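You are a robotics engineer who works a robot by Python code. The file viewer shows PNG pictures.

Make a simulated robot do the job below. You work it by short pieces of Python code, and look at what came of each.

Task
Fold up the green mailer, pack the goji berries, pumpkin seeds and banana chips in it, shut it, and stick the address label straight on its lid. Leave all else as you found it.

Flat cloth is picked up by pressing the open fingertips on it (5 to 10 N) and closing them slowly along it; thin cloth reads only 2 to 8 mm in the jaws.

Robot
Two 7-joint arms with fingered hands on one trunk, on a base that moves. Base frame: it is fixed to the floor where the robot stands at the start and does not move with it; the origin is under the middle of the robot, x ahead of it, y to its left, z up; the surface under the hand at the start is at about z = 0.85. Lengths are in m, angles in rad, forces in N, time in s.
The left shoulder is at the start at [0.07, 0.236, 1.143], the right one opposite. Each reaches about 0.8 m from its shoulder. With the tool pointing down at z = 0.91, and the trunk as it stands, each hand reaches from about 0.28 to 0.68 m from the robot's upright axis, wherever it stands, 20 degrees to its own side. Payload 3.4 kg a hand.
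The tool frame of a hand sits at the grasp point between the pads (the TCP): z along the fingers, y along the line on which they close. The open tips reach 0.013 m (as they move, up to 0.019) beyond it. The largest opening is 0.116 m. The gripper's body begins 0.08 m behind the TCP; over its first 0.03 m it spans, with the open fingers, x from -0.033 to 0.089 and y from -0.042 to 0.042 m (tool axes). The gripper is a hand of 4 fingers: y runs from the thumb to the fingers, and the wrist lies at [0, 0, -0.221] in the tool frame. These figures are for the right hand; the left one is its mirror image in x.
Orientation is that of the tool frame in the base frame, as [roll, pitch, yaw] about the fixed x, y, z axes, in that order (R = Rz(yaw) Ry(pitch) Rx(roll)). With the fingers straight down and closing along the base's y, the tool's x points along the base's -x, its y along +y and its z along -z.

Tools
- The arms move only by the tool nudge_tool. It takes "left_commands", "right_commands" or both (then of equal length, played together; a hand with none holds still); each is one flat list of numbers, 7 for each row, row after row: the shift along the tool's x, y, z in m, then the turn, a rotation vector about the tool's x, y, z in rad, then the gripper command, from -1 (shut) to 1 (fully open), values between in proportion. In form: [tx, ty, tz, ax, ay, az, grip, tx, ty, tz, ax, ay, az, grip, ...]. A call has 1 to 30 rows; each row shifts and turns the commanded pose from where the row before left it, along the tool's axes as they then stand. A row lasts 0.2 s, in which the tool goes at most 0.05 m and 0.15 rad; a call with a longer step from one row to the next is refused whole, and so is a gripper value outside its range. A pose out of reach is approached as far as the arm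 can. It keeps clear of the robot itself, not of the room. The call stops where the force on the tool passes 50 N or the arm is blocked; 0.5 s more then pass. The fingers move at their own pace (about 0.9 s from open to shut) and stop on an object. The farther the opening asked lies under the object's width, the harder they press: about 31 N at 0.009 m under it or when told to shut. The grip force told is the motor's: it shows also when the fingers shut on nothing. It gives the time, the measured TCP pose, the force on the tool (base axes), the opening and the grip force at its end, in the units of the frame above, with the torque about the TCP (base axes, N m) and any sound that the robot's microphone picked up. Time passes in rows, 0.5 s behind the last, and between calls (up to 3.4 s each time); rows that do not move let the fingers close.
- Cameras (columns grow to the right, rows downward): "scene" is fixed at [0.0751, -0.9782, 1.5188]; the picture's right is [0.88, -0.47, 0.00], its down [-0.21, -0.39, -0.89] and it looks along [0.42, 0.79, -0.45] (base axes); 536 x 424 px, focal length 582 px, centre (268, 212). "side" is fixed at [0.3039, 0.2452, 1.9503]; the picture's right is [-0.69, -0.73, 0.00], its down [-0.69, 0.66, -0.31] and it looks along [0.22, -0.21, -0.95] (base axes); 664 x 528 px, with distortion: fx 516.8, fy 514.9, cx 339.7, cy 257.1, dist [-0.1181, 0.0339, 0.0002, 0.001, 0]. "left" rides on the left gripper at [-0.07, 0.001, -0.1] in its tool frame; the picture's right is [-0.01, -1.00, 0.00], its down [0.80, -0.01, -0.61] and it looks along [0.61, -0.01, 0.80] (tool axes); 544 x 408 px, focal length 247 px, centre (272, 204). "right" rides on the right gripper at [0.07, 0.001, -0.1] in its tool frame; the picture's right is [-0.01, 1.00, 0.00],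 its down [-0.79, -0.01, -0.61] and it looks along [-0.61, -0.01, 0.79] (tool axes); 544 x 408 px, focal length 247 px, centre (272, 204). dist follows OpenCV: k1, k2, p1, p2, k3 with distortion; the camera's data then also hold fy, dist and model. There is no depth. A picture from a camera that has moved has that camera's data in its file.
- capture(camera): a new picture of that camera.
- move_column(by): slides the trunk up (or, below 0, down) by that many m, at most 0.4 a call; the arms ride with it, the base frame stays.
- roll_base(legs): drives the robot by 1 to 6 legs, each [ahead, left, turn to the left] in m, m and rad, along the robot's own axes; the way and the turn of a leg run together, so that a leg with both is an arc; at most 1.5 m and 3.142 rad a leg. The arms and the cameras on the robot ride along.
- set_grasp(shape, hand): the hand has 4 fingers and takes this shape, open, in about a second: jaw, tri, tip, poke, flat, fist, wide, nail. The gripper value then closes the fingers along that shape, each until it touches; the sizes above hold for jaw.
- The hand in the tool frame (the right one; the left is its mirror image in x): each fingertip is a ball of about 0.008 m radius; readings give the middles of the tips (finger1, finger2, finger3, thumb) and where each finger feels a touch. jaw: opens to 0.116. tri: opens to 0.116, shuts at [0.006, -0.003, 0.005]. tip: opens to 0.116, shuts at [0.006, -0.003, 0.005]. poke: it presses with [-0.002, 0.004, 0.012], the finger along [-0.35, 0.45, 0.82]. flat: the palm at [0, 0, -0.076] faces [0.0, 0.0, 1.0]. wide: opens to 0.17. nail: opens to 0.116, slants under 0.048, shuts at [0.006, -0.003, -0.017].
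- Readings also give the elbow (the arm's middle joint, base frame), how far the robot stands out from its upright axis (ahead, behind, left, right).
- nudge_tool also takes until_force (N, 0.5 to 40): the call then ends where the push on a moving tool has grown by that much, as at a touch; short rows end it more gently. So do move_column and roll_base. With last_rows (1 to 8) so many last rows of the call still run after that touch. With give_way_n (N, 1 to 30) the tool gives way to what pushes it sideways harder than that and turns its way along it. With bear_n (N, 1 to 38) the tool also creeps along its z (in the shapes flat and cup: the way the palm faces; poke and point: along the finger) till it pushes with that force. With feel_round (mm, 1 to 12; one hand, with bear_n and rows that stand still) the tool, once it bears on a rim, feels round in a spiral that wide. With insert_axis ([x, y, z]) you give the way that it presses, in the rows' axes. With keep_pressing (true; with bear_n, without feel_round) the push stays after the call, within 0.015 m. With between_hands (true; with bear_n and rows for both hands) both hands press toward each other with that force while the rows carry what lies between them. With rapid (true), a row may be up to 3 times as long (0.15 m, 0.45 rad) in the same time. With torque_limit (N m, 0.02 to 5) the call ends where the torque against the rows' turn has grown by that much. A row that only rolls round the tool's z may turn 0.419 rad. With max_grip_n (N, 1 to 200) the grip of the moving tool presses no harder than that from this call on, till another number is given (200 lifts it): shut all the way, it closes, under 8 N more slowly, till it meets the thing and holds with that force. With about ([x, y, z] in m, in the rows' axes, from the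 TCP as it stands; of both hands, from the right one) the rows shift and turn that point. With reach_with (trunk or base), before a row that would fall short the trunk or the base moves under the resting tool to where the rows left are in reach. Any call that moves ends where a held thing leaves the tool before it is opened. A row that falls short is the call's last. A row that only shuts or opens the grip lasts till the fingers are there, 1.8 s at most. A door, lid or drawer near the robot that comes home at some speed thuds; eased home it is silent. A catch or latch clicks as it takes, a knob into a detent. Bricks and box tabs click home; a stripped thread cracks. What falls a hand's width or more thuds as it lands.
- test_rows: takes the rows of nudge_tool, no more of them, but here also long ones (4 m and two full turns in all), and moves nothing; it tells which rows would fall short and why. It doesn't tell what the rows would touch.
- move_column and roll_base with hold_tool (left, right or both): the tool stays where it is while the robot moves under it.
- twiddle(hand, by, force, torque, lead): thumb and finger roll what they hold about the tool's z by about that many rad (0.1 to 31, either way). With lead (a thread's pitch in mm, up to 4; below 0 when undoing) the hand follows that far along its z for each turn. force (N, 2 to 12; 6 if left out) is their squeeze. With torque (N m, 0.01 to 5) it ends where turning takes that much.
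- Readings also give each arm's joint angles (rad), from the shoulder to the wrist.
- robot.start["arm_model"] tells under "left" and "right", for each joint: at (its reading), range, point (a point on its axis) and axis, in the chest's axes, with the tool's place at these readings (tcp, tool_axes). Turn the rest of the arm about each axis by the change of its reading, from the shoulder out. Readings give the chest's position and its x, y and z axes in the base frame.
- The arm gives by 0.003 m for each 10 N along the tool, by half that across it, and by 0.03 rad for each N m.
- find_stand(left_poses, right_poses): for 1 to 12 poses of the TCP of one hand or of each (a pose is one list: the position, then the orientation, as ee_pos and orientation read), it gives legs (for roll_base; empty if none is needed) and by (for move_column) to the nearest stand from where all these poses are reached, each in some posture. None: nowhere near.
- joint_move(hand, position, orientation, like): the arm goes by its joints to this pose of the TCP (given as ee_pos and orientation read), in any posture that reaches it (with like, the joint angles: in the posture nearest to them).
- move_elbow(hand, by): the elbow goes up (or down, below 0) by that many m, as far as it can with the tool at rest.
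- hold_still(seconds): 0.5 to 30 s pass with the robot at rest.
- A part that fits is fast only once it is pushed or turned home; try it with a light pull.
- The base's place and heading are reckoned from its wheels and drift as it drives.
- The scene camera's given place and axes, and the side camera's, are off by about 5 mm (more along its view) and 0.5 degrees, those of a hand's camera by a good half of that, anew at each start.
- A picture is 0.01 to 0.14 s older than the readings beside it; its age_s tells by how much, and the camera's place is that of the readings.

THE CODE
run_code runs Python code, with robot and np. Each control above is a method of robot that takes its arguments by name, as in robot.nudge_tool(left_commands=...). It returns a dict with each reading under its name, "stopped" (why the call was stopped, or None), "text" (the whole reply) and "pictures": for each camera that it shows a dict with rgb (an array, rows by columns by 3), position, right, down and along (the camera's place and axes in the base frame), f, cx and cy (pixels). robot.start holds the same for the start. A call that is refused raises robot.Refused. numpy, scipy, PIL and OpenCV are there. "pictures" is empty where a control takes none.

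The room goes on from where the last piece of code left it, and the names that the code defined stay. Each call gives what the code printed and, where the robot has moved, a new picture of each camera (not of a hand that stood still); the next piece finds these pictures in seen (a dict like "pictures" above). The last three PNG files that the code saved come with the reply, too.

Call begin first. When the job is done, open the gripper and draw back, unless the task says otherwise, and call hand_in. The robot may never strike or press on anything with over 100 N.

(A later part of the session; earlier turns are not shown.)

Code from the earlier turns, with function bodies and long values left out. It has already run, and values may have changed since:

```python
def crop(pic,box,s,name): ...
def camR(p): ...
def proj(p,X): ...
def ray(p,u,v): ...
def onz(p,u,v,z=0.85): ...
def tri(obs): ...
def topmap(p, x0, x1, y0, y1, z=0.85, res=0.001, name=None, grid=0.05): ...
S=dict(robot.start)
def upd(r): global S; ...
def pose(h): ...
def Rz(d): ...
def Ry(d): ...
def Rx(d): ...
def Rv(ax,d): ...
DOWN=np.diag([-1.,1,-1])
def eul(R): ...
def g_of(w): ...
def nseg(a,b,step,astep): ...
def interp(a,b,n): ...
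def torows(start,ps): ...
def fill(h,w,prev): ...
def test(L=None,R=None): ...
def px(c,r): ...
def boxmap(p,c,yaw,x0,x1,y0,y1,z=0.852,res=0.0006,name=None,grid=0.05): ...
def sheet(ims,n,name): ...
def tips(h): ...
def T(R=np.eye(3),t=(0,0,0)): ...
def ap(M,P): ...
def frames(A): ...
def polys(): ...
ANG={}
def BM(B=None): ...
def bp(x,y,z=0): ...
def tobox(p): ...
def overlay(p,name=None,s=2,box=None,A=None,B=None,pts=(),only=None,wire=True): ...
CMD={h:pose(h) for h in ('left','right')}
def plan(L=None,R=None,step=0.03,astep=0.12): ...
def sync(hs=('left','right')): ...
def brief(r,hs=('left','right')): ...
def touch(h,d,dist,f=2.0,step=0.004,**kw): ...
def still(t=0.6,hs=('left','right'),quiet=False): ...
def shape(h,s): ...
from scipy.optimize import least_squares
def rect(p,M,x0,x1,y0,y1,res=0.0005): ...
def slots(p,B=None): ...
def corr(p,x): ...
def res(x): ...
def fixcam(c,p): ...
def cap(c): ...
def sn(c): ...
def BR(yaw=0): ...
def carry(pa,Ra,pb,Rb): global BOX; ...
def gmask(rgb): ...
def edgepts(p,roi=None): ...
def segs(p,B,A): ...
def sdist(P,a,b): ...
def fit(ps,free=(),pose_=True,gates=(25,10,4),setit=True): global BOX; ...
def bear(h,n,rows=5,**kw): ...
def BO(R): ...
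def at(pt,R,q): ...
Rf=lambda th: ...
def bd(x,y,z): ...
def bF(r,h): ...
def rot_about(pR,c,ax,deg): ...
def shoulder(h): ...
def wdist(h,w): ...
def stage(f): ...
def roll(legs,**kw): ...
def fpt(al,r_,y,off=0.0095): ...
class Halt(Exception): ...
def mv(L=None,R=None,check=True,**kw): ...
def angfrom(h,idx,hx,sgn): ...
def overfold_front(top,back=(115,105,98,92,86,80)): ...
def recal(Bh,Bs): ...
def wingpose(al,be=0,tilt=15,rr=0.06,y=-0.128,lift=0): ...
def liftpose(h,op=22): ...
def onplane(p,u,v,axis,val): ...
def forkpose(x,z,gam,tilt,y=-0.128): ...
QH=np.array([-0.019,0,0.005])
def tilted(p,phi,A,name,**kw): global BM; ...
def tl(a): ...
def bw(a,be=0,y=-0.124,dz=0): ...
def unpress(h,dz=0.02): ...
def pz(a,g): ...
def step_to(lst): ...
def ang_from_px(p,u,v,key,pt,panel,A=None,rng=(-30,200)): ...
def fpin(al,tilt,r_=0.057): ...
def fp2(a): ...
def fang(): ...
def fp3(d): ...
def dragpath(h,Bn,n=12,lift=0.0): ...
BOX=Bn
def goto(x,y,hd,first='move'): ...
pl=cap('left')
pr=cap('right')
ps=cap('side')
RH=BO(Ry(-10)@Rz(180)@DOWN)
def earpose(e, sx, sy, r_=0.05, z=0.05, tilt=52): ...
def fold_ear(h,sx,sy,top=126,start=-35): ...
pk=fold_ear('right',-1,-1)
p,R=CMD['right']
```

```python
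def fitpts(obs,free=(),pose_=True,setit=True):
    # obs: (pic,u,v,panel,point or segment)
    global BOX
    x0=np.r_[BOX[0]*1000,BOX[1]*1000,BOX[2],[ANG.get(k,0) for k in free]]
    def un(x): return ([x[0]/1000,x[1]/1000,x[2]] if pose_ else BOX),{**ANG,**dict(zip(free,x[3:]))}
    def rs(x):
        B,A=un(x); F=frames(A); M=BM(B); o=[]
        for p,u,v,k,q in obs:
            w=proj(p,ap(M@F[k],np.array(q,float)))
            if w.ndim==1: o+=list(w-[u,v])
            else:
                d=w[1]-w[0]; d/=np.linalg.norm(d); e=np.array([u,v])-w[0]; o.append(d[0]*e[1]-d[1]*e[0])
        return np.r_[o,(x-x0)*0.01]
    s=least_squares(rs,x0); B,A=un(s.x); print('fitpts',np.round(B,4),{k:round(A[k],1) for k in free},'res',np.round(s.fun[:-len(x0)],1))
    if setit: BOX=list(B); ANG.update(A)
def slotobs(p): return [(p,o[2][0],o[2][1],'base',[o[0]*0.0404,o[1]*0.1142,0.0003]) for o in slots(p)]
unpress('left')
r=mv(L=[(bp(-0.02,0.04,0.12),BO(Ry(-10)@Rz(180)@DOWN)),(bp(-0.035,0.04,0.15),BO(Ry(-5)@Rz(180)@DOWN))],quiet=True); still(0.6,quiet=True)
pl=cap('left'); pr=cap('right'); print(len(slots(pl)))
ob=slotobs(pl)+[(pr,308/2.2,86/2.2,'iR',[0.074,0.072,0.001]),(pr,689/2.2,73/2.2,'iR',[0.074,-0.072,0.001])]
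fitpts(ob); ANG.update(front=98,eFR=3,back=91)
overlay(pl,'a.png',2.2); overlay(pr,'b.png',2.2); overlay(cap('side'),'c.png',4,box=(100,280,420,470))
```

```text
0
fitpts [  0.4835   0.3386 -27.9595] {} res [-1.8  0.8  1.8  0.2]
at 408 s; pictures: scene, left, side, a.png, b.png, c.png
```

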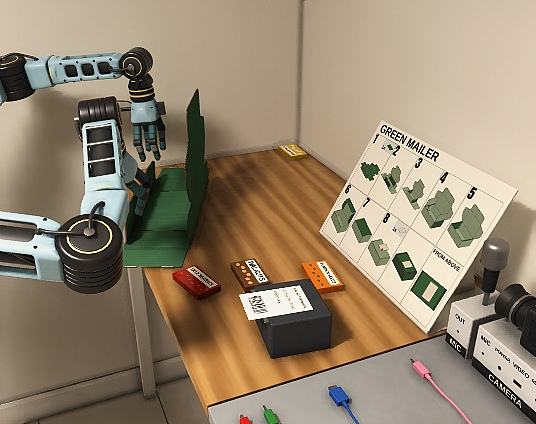

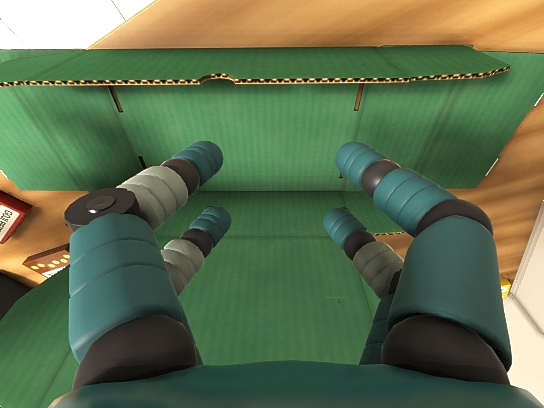

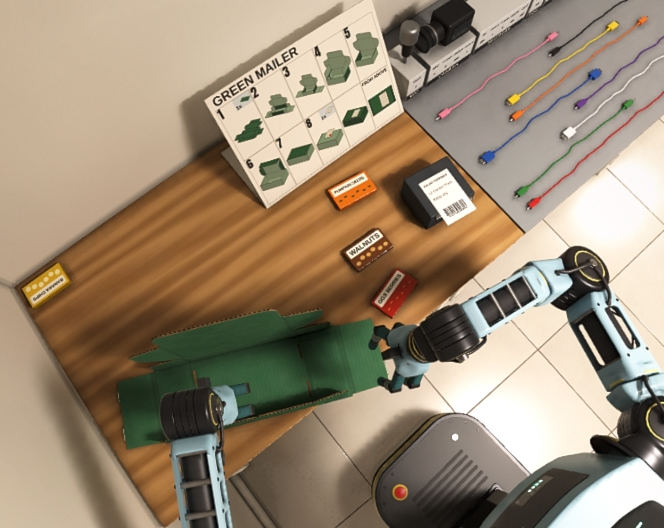

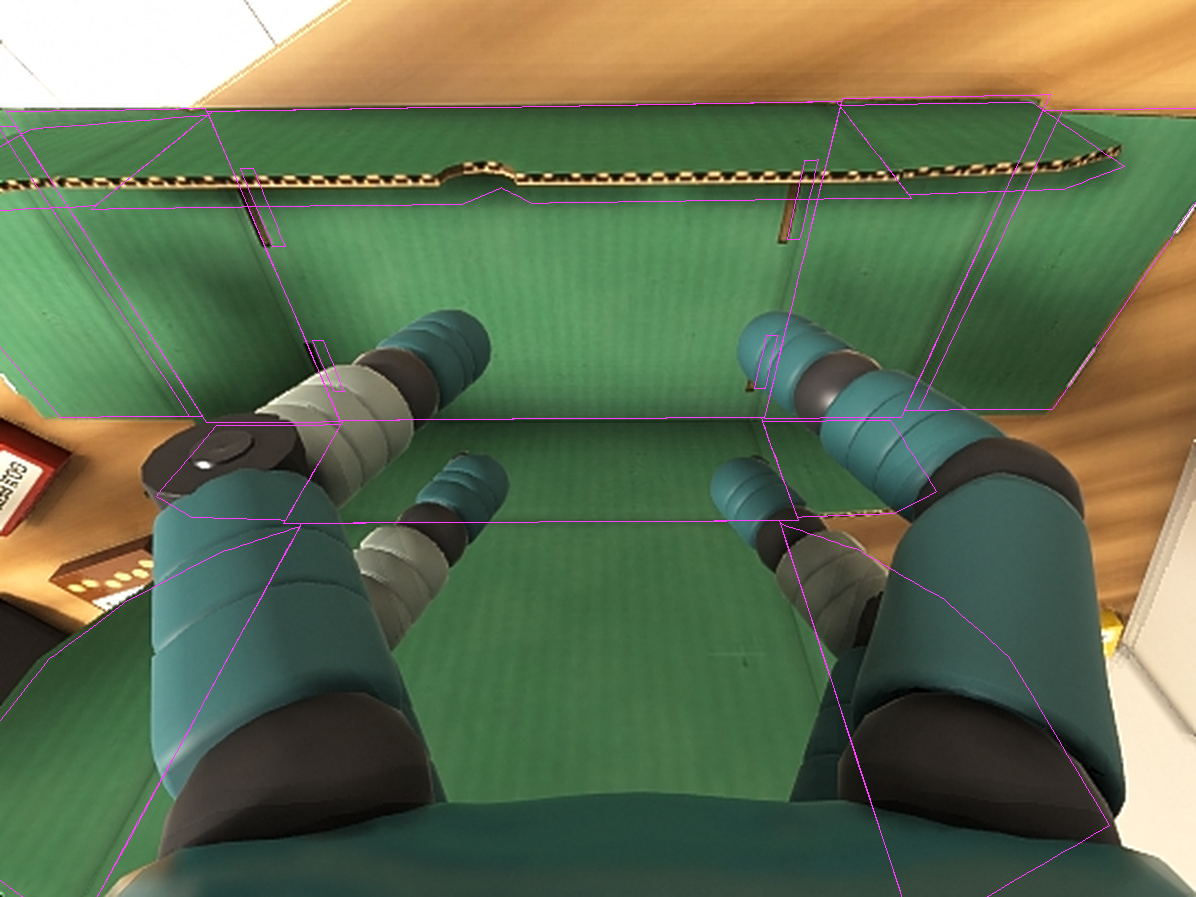

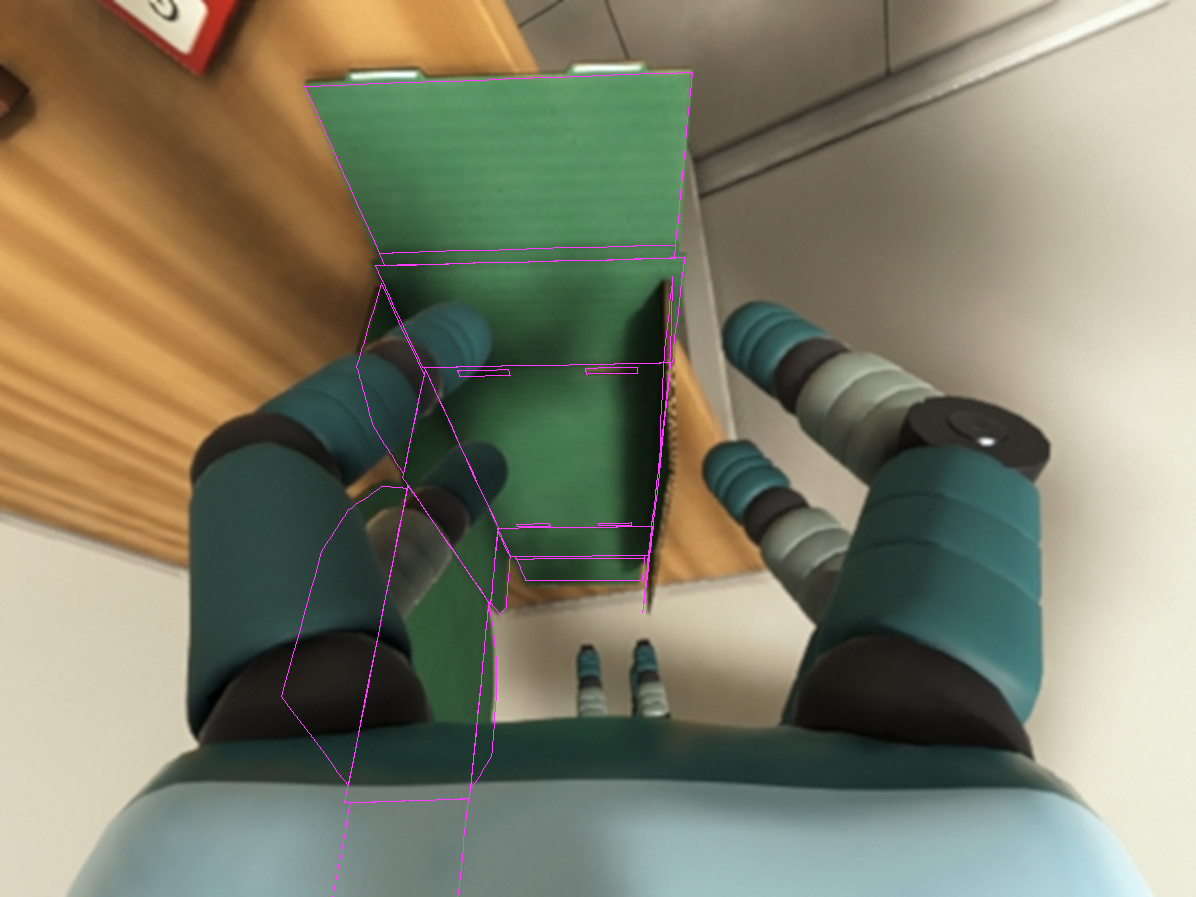

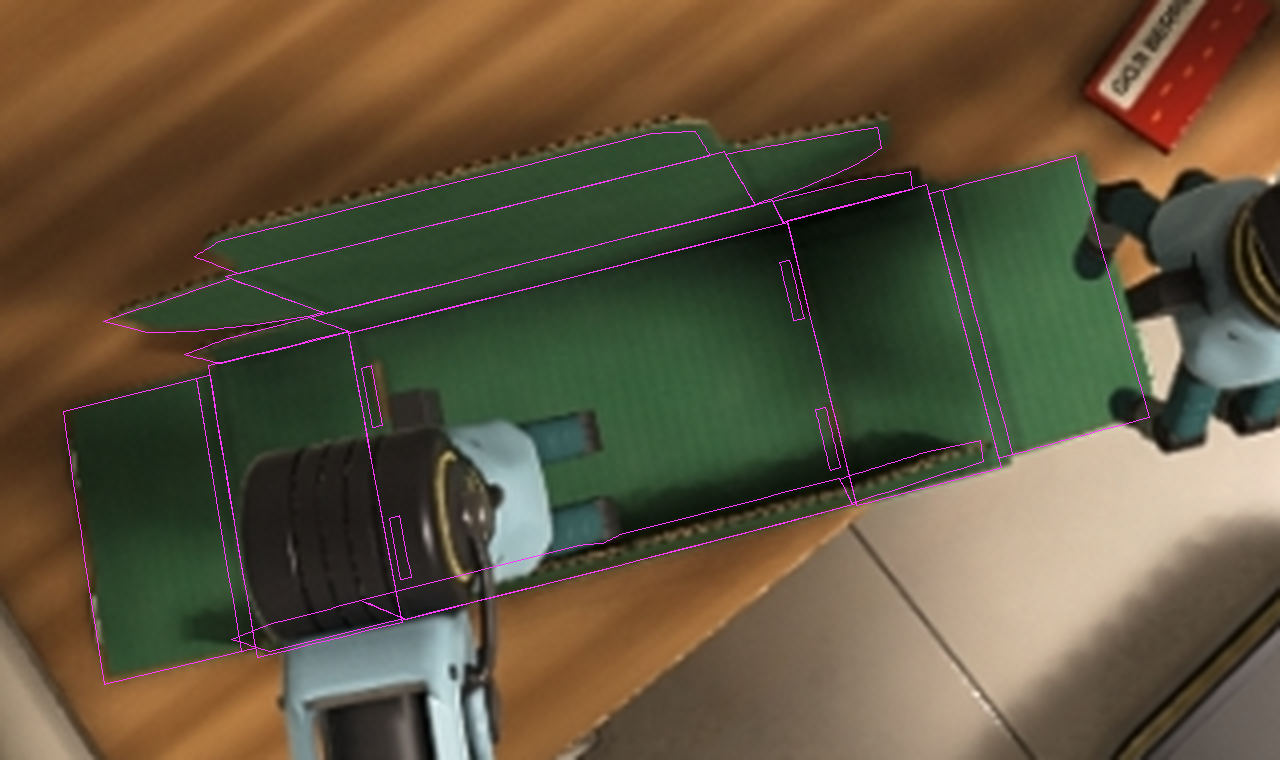

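```python
def O(p,s,*L): return [(p,u/s,v/s,k,q) for u,v,k,q in L]
TOP=lambda h=0.0765,w=0.1:[[h,-w,0],[h,w,0]]
fitpts(O(pl,2.2,(267,246,'base',[-0.0244,-0.1142,0.001]),(783,242,'base',[-0.0244,0.1142,0.001]),(311,343,'base',[0.0244,-0.1142,0.001]),(749,390,'base',[0.0564,0.1142,0.001]),(300,181,'front',TOP()),(700,177,'front',TOP()),(600,520,'back',TOP())),free=('front','back'))
r=mv(L=[(bp(-0.03,0.03,0.15),BR(90),g_of(0.08)),(bp(0.0,0.02,0.12),BR(90))],quiet=True); still(0.5,quiet=True); pl=cap('left')
r=mv(L=[(bp(0.0,0.02,0.022),BR(90))],step=0.015,until_force=3)
if r.get('stopped'): raise Halt('x')
r=mv(L=[(None,None,1)]); r=still(0.5,['left'])
r=bear('left',20,rows=7,keep_pressing=True); print(tobox(tips('left')))
overlay(pl,'a.png',2.2); overlay(cap('left'),'b.png',2.2); overlay(cap('right'),'c.png',2.2)
```

```text
fitpts [  0.4817   0.3342 -28.1224] {'front': np.float64(92.7), 'back': np.float64(91.8)} res [ 0.3  0.4  0.1 -0.1 -1.3 -0.2  0.9  0.5  0.1 -0.1 -0. ]
t=416.0
 l p=[0.4911 0.3526 0.8718] box=[-0.0004  0.0206  0.0203] o=[ 179.9    0.  -118.1] F=[-0.4, -0.5, -0.2] T=[0.02, 0.0, 0.03] open=0.0796 gf=0.1 elbow=[0.21 0.47 1.13]
t=417.1
 l p=[0.4913 0.3522 0.8719] box=[-0.      0.0204  0.0204] o=[ 179.9    0.  -118.1] F=[0.5, 0.4, -0.3] T=[-0.01, -0.02, 0.0] open=0.1154 gf=0.0 elbow=[0.21 0.47 1.13]
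  left_mean force: [0.36, 0.01, -0.22]
  right_mean force: [-0.18, 0.08, -0.04]
t=417.6
 l p=[0.4908 0.3522 0.8719] box=[-0.0005  0.0202  0.0204] o=[ 179.8   -0.1 -118. ] F=[0.3, -0.8, -0.7] T=[0.02, -0.03, -0.01] open=0.1154 gf=0.1 elbow=[0.21 0.47 1.13]
  left_mean force: [0.05, -0.11, 0.02]
  right_mean force: [-0.07, -0.23, -0.15]
t=419.7
 l p=[0.4911 0.3514 0.864 ] box=[0.0002 0.0196 0.0125] o=[-179.9    0.  -118. ] F=[2.3, 1.9, 21.1] T=[-0.02, 0.02, -0.04] open=0.1161 gf=0.0 elbow=[0.21 0.47 1.13]
  left_mean force: [1.7, 1.6, 14.52]
  left_still pressing with: 20
  left_touch: [[-0.0193, 0.068, 0.0099], [0.019, 0.0673, 0.0105], [0.0189, -0.0656, 0.0098], [-0.0194, -0.0671, 0.01]]
  right_mean force: [0.1, 0.02, 0.21]
[[-0.0668  0.0388  0.0073]
 [-0.0663  0.0011  0.007 ]
 [ 0.0668  0.001   0.0068]
 [ 0.0672  0.0386  0.009 ]]
at 420 s; pictures: scene, left, side, a.png, b.png, c.png
```

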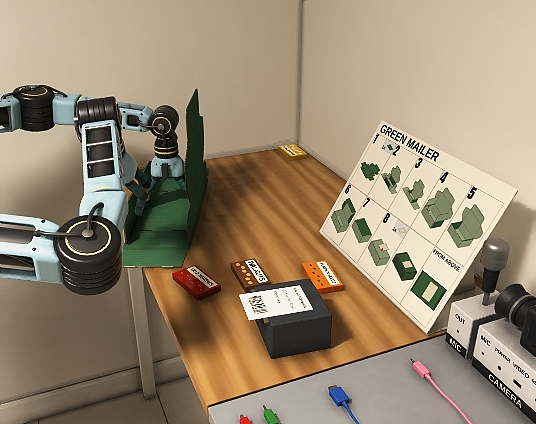

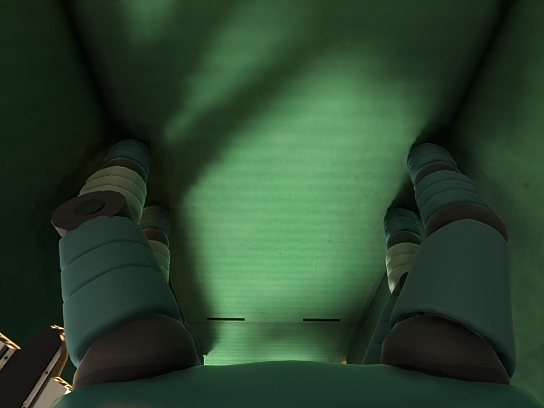

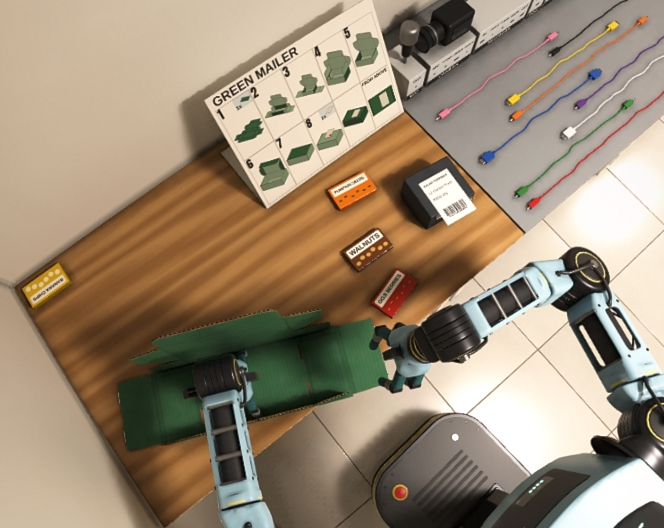

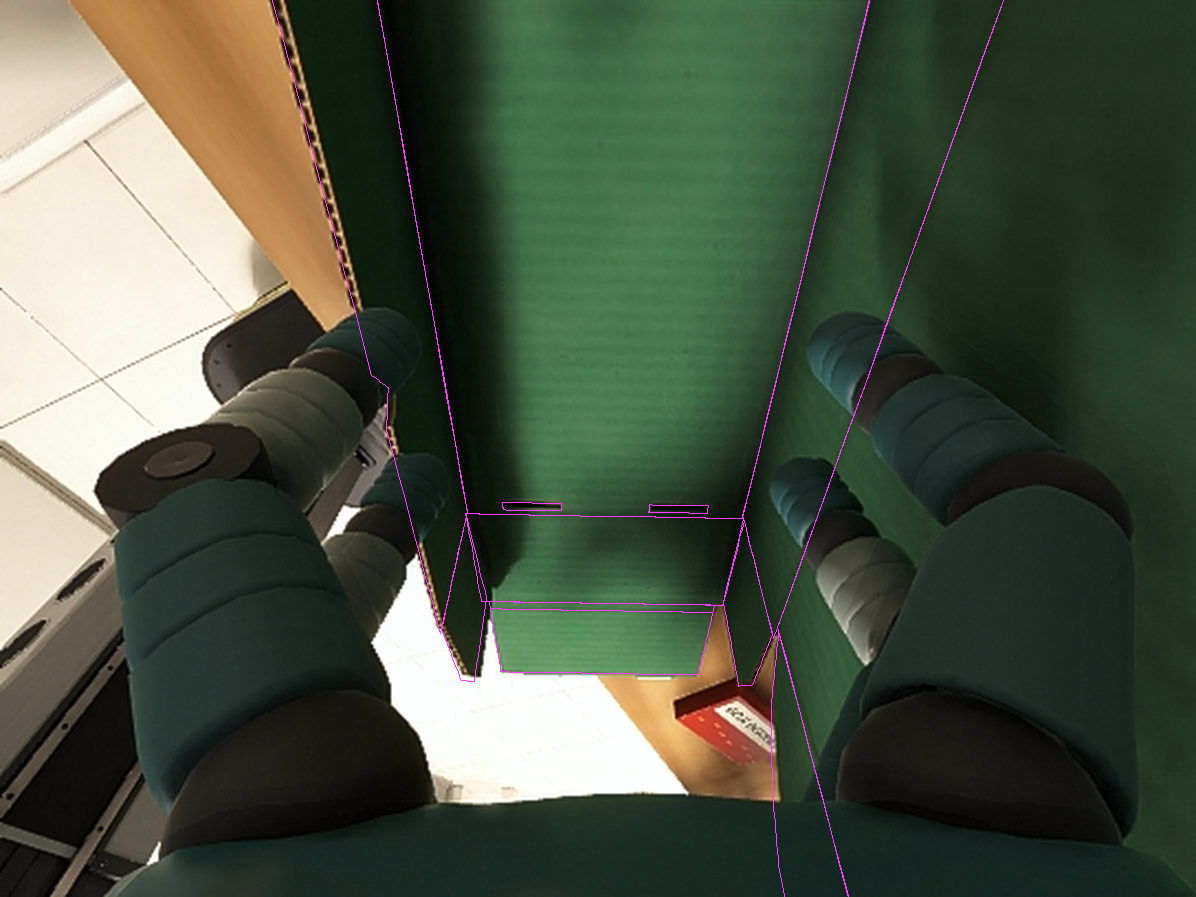

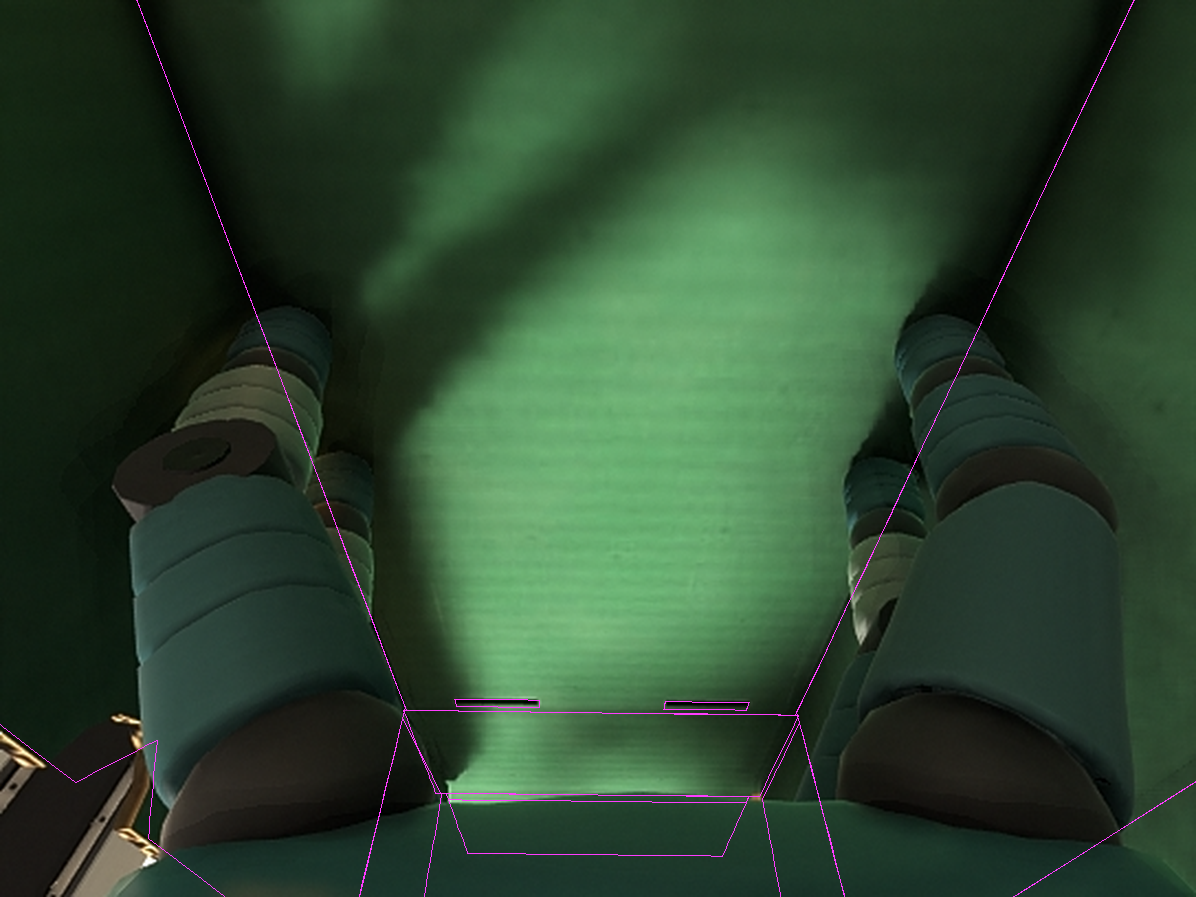

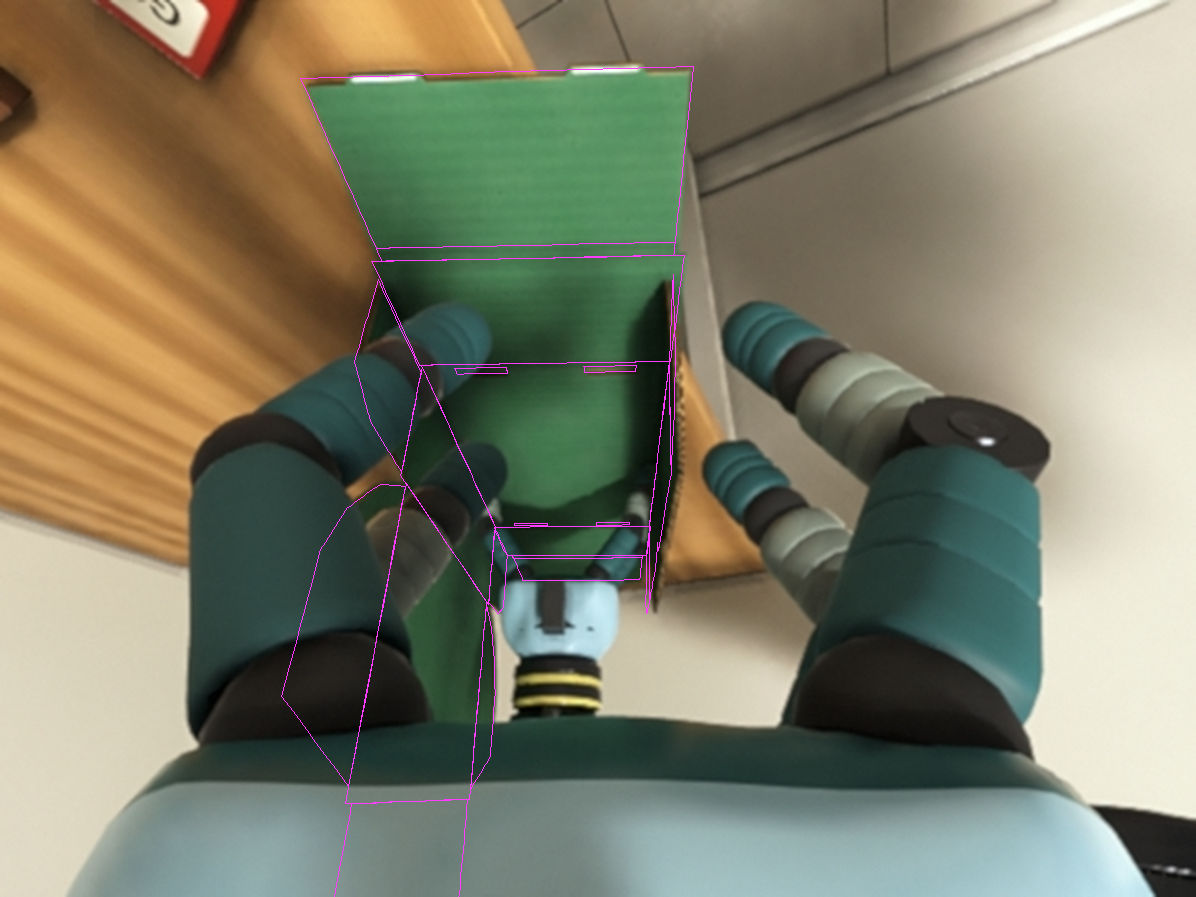

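```python
def fold_ear(h,sx,sy,top=126,start=-35,z=0.046,lim=6):
    K=h[0].upper(); E=lambda e:earpose(e,sx,sy,z=z)
    p,R=E(start); a=bd(0,sy*0.06,0.0)
    mv(**{K:[(p+a+[0,0,0.07],R,g_of(0.001)),(p+a,R),(p,R)]},quiet=True)
    for es in ([-25,-15,-5,5],[15,25],[35,45],[55,65,75],[85,95,105],list(range(112,top-3,7))+[top]):
        r=mv(**{K:[E(e) for e in es]},quiet=True); r=still(0.5,quiet=True); print(es[-1],bF(r,h),r.get(h+'_touch'))
        if np.linalg.norm(bF(r,h))>lim: raise Halt('force')
    pk=cap(h); ps=cap('side')
    r=mv(**{K:[E(e) for e in (115,105,95,85)]},quiet=True)
    r=mv(**{K:[(bp(0,sy*0.20,0.075),CMD[h][1])]},quiet=True); still(0.5,quiet=True)
    return pk,ps
pk,ps=fold_ear('right',-1,-1)
overlay(ps,'a.png',5,box=(220,290,420,450),A={**ANG,'eFR':126}); ANG['eFR']=90; overlay(cap('right'),'b.png',2.2); overlay(cap('side'),'c.png',5,box=(220,290,420,450))
```

```text
5 [-0.3943 -0.4715  0.52  ] [None, None, [-0.0172, -0.0317, -0.0161], None]
25 [-5.2748 -1.9687 -0.29  ] [None, None, [-0.0188, -0.0272, -0.0131], None]
45 [-3.1198 -0.9304  0.12  ] [None, None, [-0.0216, -0.0265, -0.0115], None]
75 [-0.4866 -0.5322 -0.38  ] None
105 [ 0.145  -1.0563  0.1   ] None
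126 [ 0.2354 -0.7586  0.19  ] None
at 437 s; pictures: scene, right, side, a.png, b.png, c.png
```

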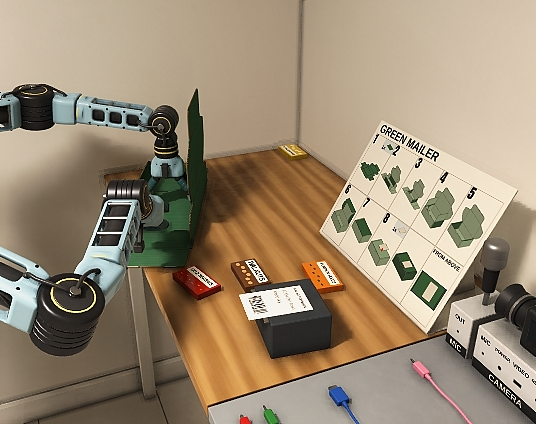

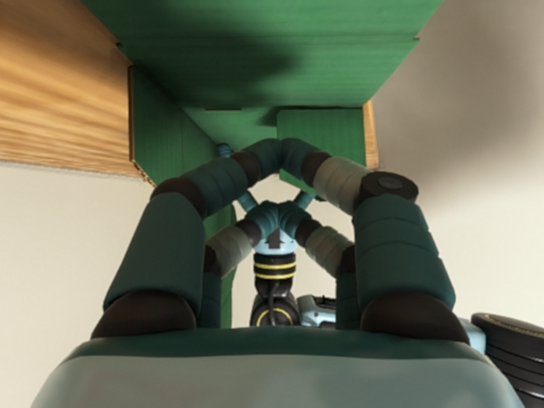

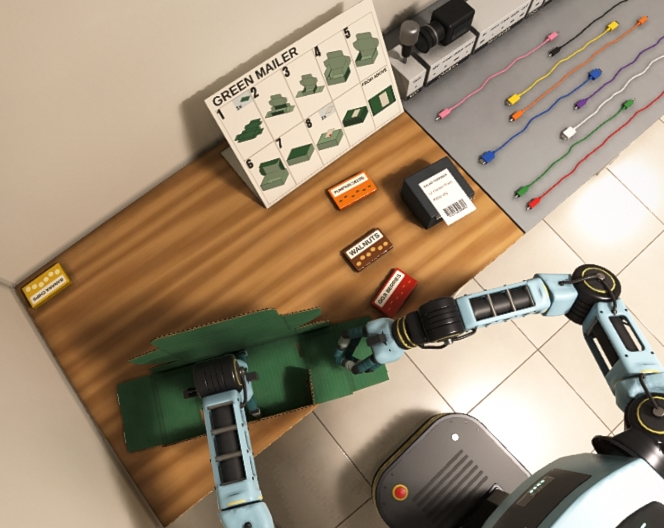

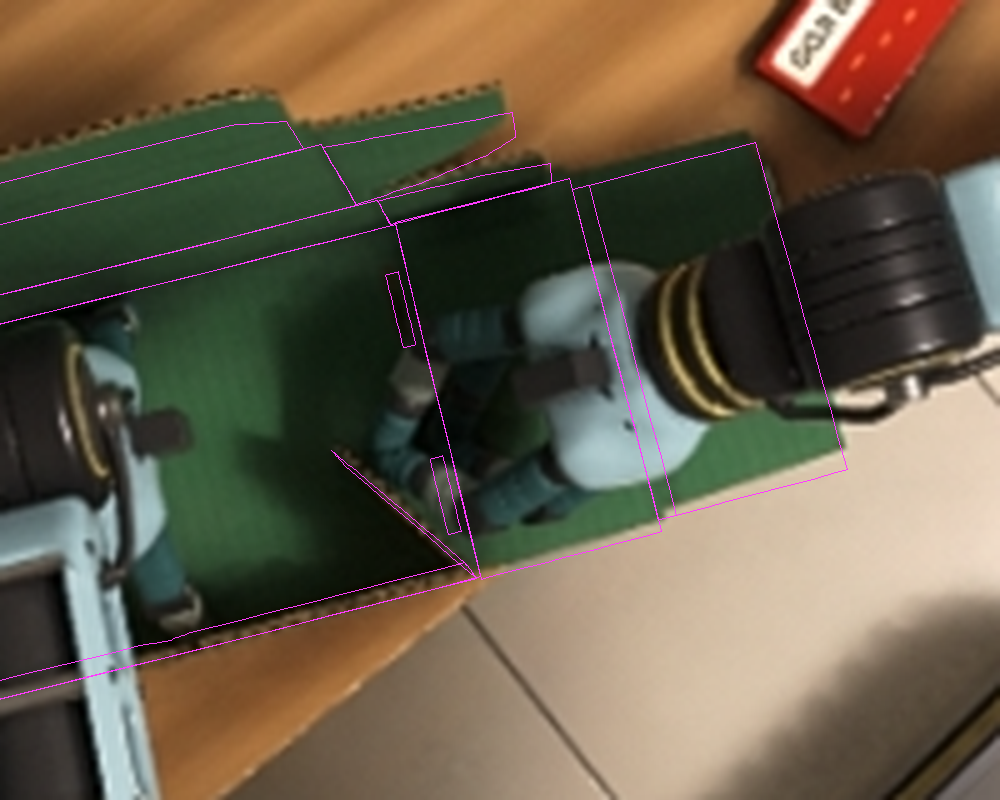

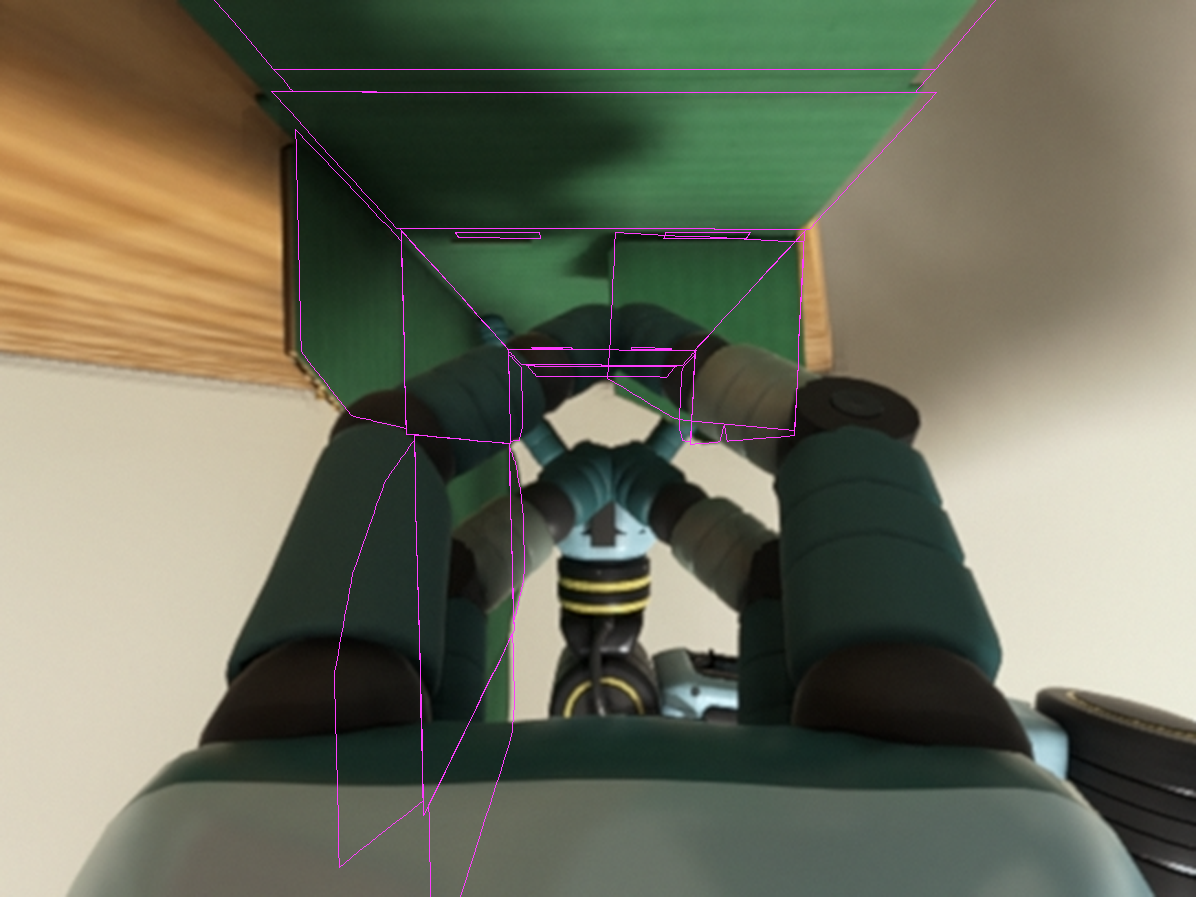

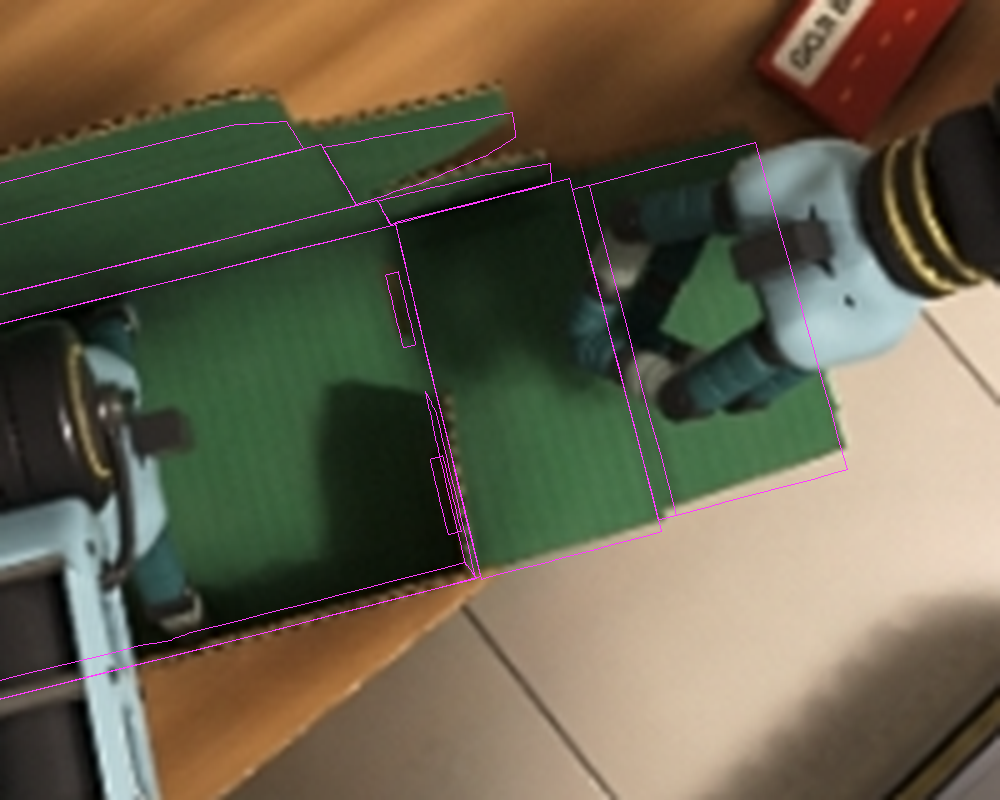

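```python
c=bp(0.001,0.001,0); BOX=[c[0],c[1],BOX[2]+0.9]; ANG.update(front=89,back=90)
def earpose(e,sx,sy,r_=0.05,z=0.046,tilt=52):
    a=np.radians(e); hx=sx*0.076+(-sx)*0.002
    c=np.array([hx-sx*r_*np.sin(a)+sx*0.0095*np.cos(a), sy*(0.1185+r_*np.cos(a)+0.0095*np.sin(a)), z])
    yw=-sy*sx*42*np.clip((55-e)/55,0,1)
    R=BO(Rz(yw)@Rx(-sy*tilt)@Rz(90)@DOWN)
    w=np.clip((e-70)/40,0,1); yb=(-sx)*(1-2*w)*0.007
    qx=-0.019 if sy<0 else 0.019
    return at(bp(*c),R,np.array([qx,-yb,0.005]))
def repush(h,sx,sy,top):
    K=h[0].upper(); E=lambda e:earpose(e,sx,sy)
    r=mv(**{K:[E(70),E(85),E(100),E(112),E(124),E(top)]},quiet=True); r=still(0.6,quiet=True); print(bF(r,h))
    r=mv(**{K:[E(e) for e in (120,105,90,75)]+[(bp(0,sy*0.20,0.075),None)]},quiet=True); still(0.5,quiet=True)
repush('right',-1,-1,136)
def fold_ear(h,sx,sy,top=135,start=-20,lim=6):
    K=h[0].upper(); E=lambda e:earpose(e,sx,sy)
    p,R=E(start); a=bd(sx*0.02,sy*0.06,0.0)
    mv(**{K:[(CMD[h][0]+bd(0,sy*0.05,0.04),None),(p+a+[0,0,0.07],R,g_of(0.001)),(p+a,R),(p,R)]},quiet=True)
    for es in ([-10,0,8],[16,25],[35,45],[55,65,75],[85,95,105],list(range(112,top-3,7))+[top]):
        r=mv(**{K:[E(e) for e in es]},quiet=True); r=still(0.5,quiet=True); print(es[-1],bF(r,h),r.get(h+'_touch'))
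        if np.linalg.norm(bF(r,h))>lim: raise Halt('force')
    pk=cap(h); ps=cap('side')
    r=mv(**{K:[E(e) for e in (120,105,90,75)]},quiet=True)
    r=mv(**{K:[(bp(0,sy*0.20,0.075),CMD[h][1])]},quiet=True); still(0.5,quiet=True)
    return pk,ps
pk,ps=fold_ear('right',1,-1)
overlay(ps,'a.png',5,box=(220,290,420,450),A={**ANG,'eBR':135}); ANG['eBR']=90; overlay(cap('right'),'b.png',2.2); overlay(cap('side'),'c.png',5,box=(220,290,420,450))
```

```text
[ 0.6023 -1.0396 -0.01  ]
Traceback (most recent call last):
  File "code60", line 27, in <module>
    pk,ps=fold_ear('right',1,-1)
          ~~~~~~~~^^^^^^^^^^^^^^
  File "code60", line 19, in fold_ear
    mv(**{K:[(CMD[h][0]+bd(0,sy*0.05,0.04),None),(p+a+[0,0,0.07],R,g_of(0.001)),(p+a,R),(p,R)]},quiet=True)
    ~~^^^^^^^^^^^^^^^^^^^^^^^^^^^^^^^^^^^^^^^^^^^^^^^^^^^^^^^^^^^^^^^^^^^^^^^^^^^^^^^^^^^^^^^^^^^^^^^^^^^^^
  File "code30", line 11, in mv
    raise Halt(t['text'][:900])
Halt: right hand would fall short: row 7, 9, 10, 11 (row 7: the arm is stretched; short by 0.012 m and 0.07 rad; no clear posture reaches the last pose from here; it does with the base 0.1 m ahead and 0.0 to the left; it does with the tool turned by [0.087, -0.314, -0.419] rad about the base axes; with reach_with the robot looks for a place from which the rows are in reach)
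right fingertips at the last pose, as now bent (base frame): [[0.505, 0.121, 0.87], [0.5, 0.144, 0.9], [0.509, 0.147, 0.9], [0.514, 0.123, 0.871]]
at 442 s; pictures: scene, right, side
```

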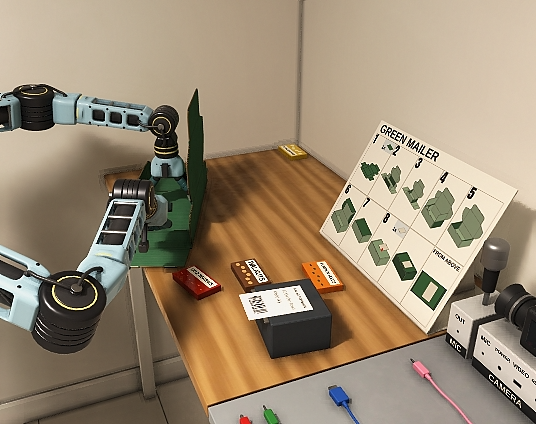

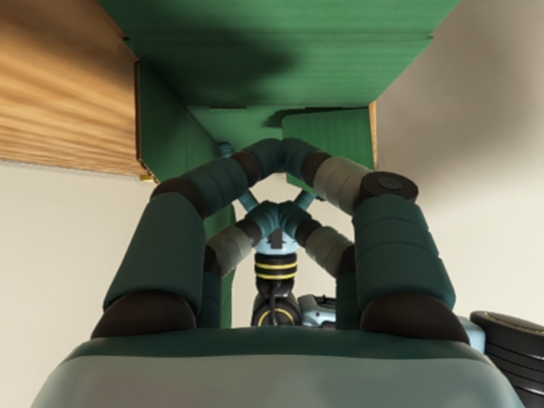

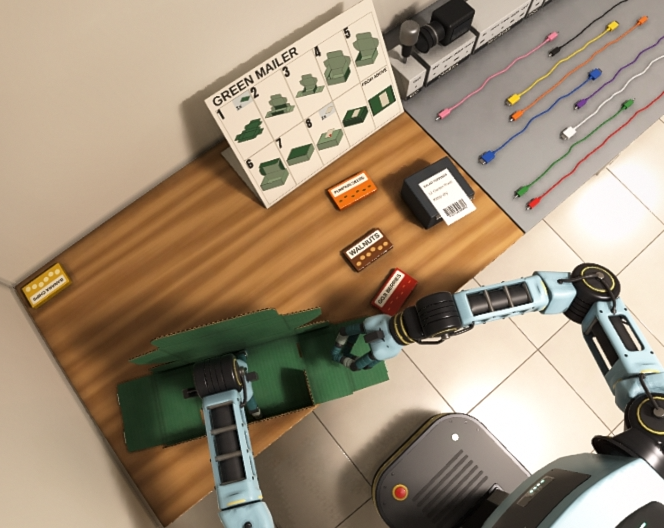

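```python
def earpose(e,sx,sy,r_=0.05,z=0.046,tilt=42,yw0=24):
    a=np.radians(e); hx=sx*0.076+(-sx)*0.002
    c=np.array([hx-sx*r_*np.sin(a)+sx*0.0095*np.cos(a), sy*(0.1185+r_*np.cos(a)+0.0095*np.sin(a)), z])
    yw=-sy*sx*yw0*np.clip((65-e)/45,0,1)
    R=BO(Rz(yw)@Rx(-sy*tilt)@Rz(90)@DOWN)
    w=np.clip((e-70)/40,0,1); yb=(-sx)*(1-2*w)*0.007
    qx=-0.019 if sy<0 else 0.019
    return at(bp(*c),R,np.array([qx,-yb,0.005]))
def campos(h,w): return w[0]+w[1]@np.array([0.075 if h=='right' else -0.075,0,-0.1])
for e in (-25,0,25,60,135): print(e,campos('right',earpose(e,1,-1)),wdist('right',earpose(e,1,-1)))
overlay(cap('side'),'a.png',5,box=(220,290,420,450))
pk,ps=fold_ear('right',1,-1,top=131,start=-25)
ANG['eBR']=90; overlay(cap('right'),'b.png',2.2); overlay(cap('side'),'c.png',5,box=(220,290,420,450))
```

```text
-25 [0.5013 0.0048 0.9126] 0.5672259383744289
0 [0.4794 0.0063 0.9126] 0.5459249853604676
25 [0.4536 0.0172 0.9126] 0.5212555909866762
60 [0.3933 0.0531 0.9126] 0.46384387712808006
135 [0.4    0.1187 0.9126] 0.4907858899176014
8 [ 0.6647  0.1507 -0.03  ] [None, [-0.0209, 0.0284, -0.0113], None, None]
25 [ 4.2149 -2.1163  1.38  ] [None, [-0.0204, 0.0279, -0.0095], None, None]
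45 [ 7.445 -8.439  2.2  ] [None, [-0.022, 0.0253, -0.0098], None, None]
Traceback (most recent call last):
  File "code61", line 13, in <module>
    pk,ps=fold_ear('right',1,-1,top=131,start=-25)
          ~~~~~~~~^^^^^^^^^^^^^^^^^^^^^^^^^^^^^^^^
  File "code60", line 22, in fold_ear
    if np.linalg.norm(bF(r,h))>lim: raise Halt('force')
                                    ^^^^^^^^^^^^^^^^^^^
Halt: force
at 451 s; pictures: scene, right, side, a.png
```

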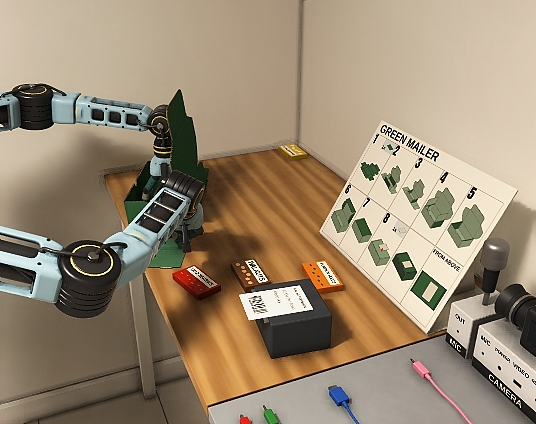

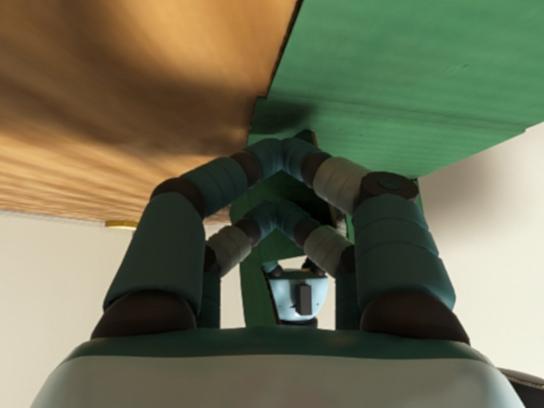

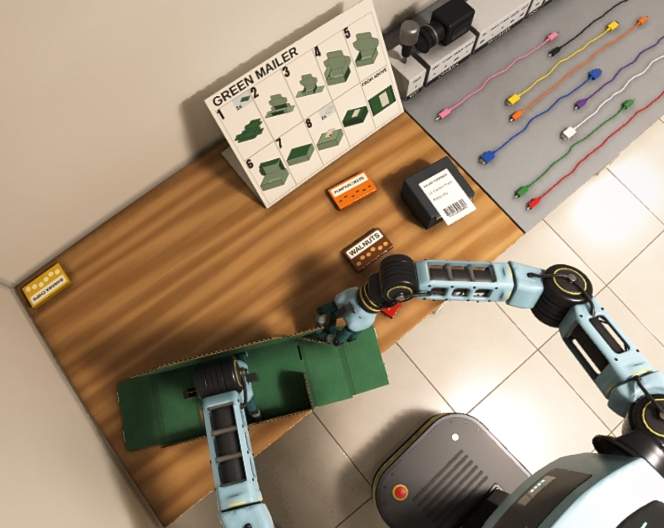

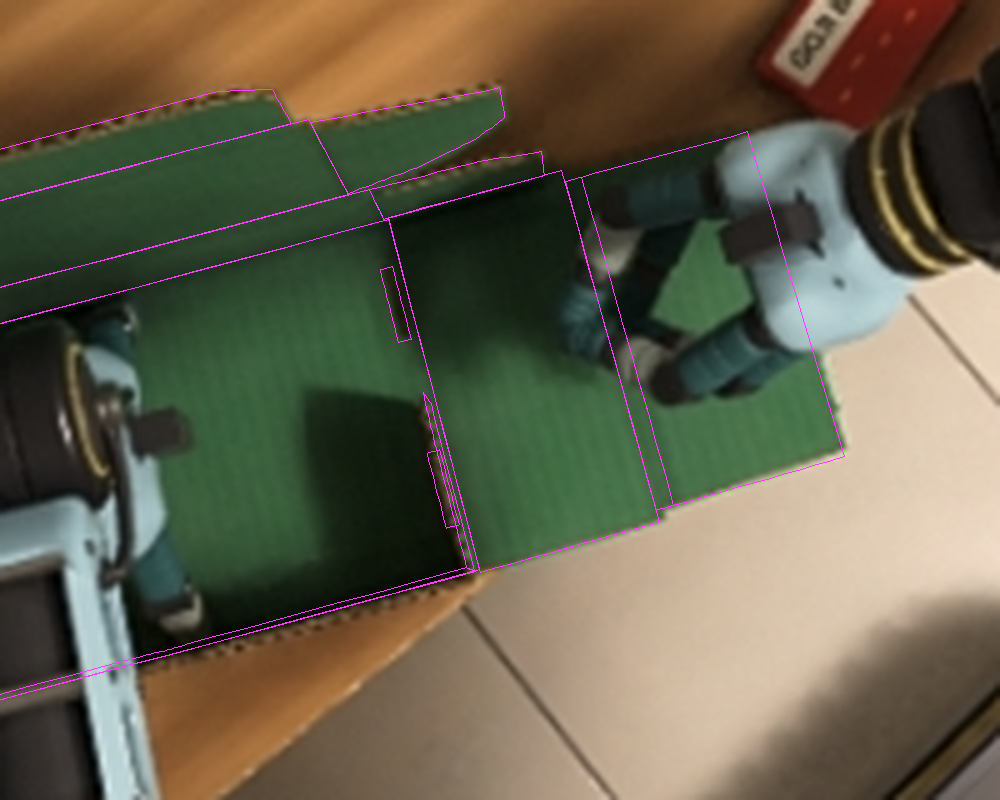

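```python
E=lambda e:earpose(e,1,-1)
r=mv(R=[E(e) for e in (35,25,16,8,0,-10,-25)],quiet=True)
r=mv(R=[(CMD['right'][0]+bd(0.0,-0.05,0.05),None),(bp(0.03,-0.26,0.13),BO(Rx(30)@Rz(90)@DOWN),g_of(0.05))],quiet=True); r=still(0.8)
overlay(cap('right'),'b.png',2.2); overlay(cap('side'),'c.png',5,box=(220,290,420,450))
def earlow(e,sx,sy,cam,r_=0.055,z=0.021,tilt=36,lean=14):
    a=np.radians(e); hx=sx*0.075
    c=np.array([hx-sx*r_*np.sin(a)+sx*0.0105*np.cos(a), sy*(0.1185+r_*np.cos(a)+0.0105*np.sin(a)), z])
    R=BO(Ry(sx*lean)@Rx(-sy*tilt)@Rz(cam)@DOWN)
    qx=0.019*(1 if cam==0 else -1)*sx
    return at(bp(*c),R,np.array([qx,0,0.005]))
for cam in (0,180):
    print(cam,[(campos('right',earlow(e,1,-1,cam)),round(wdist('right',earlow(e,1,-1,cam)),3)) for e in (-15,70)])
    test(R=[(CMD['right'][0],BO(Rx(30)@Rz(90+(cam-90)*0.6)@DOWN))]+[earlow(e,1,-1,cam) for e in (-15,30,70)])
```

```text
t=455.8
 l p=[0.4884 0.3526 0.8637] box=[-0.0035  0.0184  0.0122] o=[ 179.9    0.2 -118.4] F=[-2.1, 2.0, 18.2] T=[0.07, 0.09, -0.19] open=0.1153 gf=0.1 elbow=[0.21 0.47 1.13]
 r p=[0.3917 0.0918 0.9803] box=[ 0.0298 -0.2577  0.1288] o=[-179.6   30.1 -117. ] F=[0.8, 0.6, 0.6] T=[0.0, 0.0, -0.05] open=0.0500 gf=0.0 elbow=[ 0.17 -0.25  1.1 ]
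  left_mean force: [-1.3, 2.25, 18.96]
  left_still pressing with: 20
  left_touch: [[-0.0191, 0.0656, 0.0115], [0.0185, 0.0661, 0.0106], [0.0193, -0.0657, 0.0101], [-0.0191, -0.0668, 0.0102]]
  right_mean force: [-0.16, -0.08, -0.09]
0 [(array([0.4359, 0.0995, 0.9685]), np.float64(0.561)), (array([0.3814, 0.152 , 0.9685]), np.float64(0.519))]
every row is in reach
right fingertips at the last pose, as now bent (base frame): [[0.457, 0.213, 0.893], [0.489, 0.196, 0.883], [0.457, 0.153, 0.846], [0.424, 0.169, 0.856]]
180 [(array([0.5653, 0.0329, 0.9322]), np.float64(0.561)), (array([0.5108, 0.0854, 0.9322]), np.float64(0.519))]
every row is in reach
right fingertips at the last pose, as now bent (base frame): [[0.457, 0.153, 0.846], [0.424, 0.17, 0.855], [0.457, 0.213, 0.893], [0.489, 0.196, 0.884]]
at 456 s; pictures: scene, right, side, b.png, c.png
```

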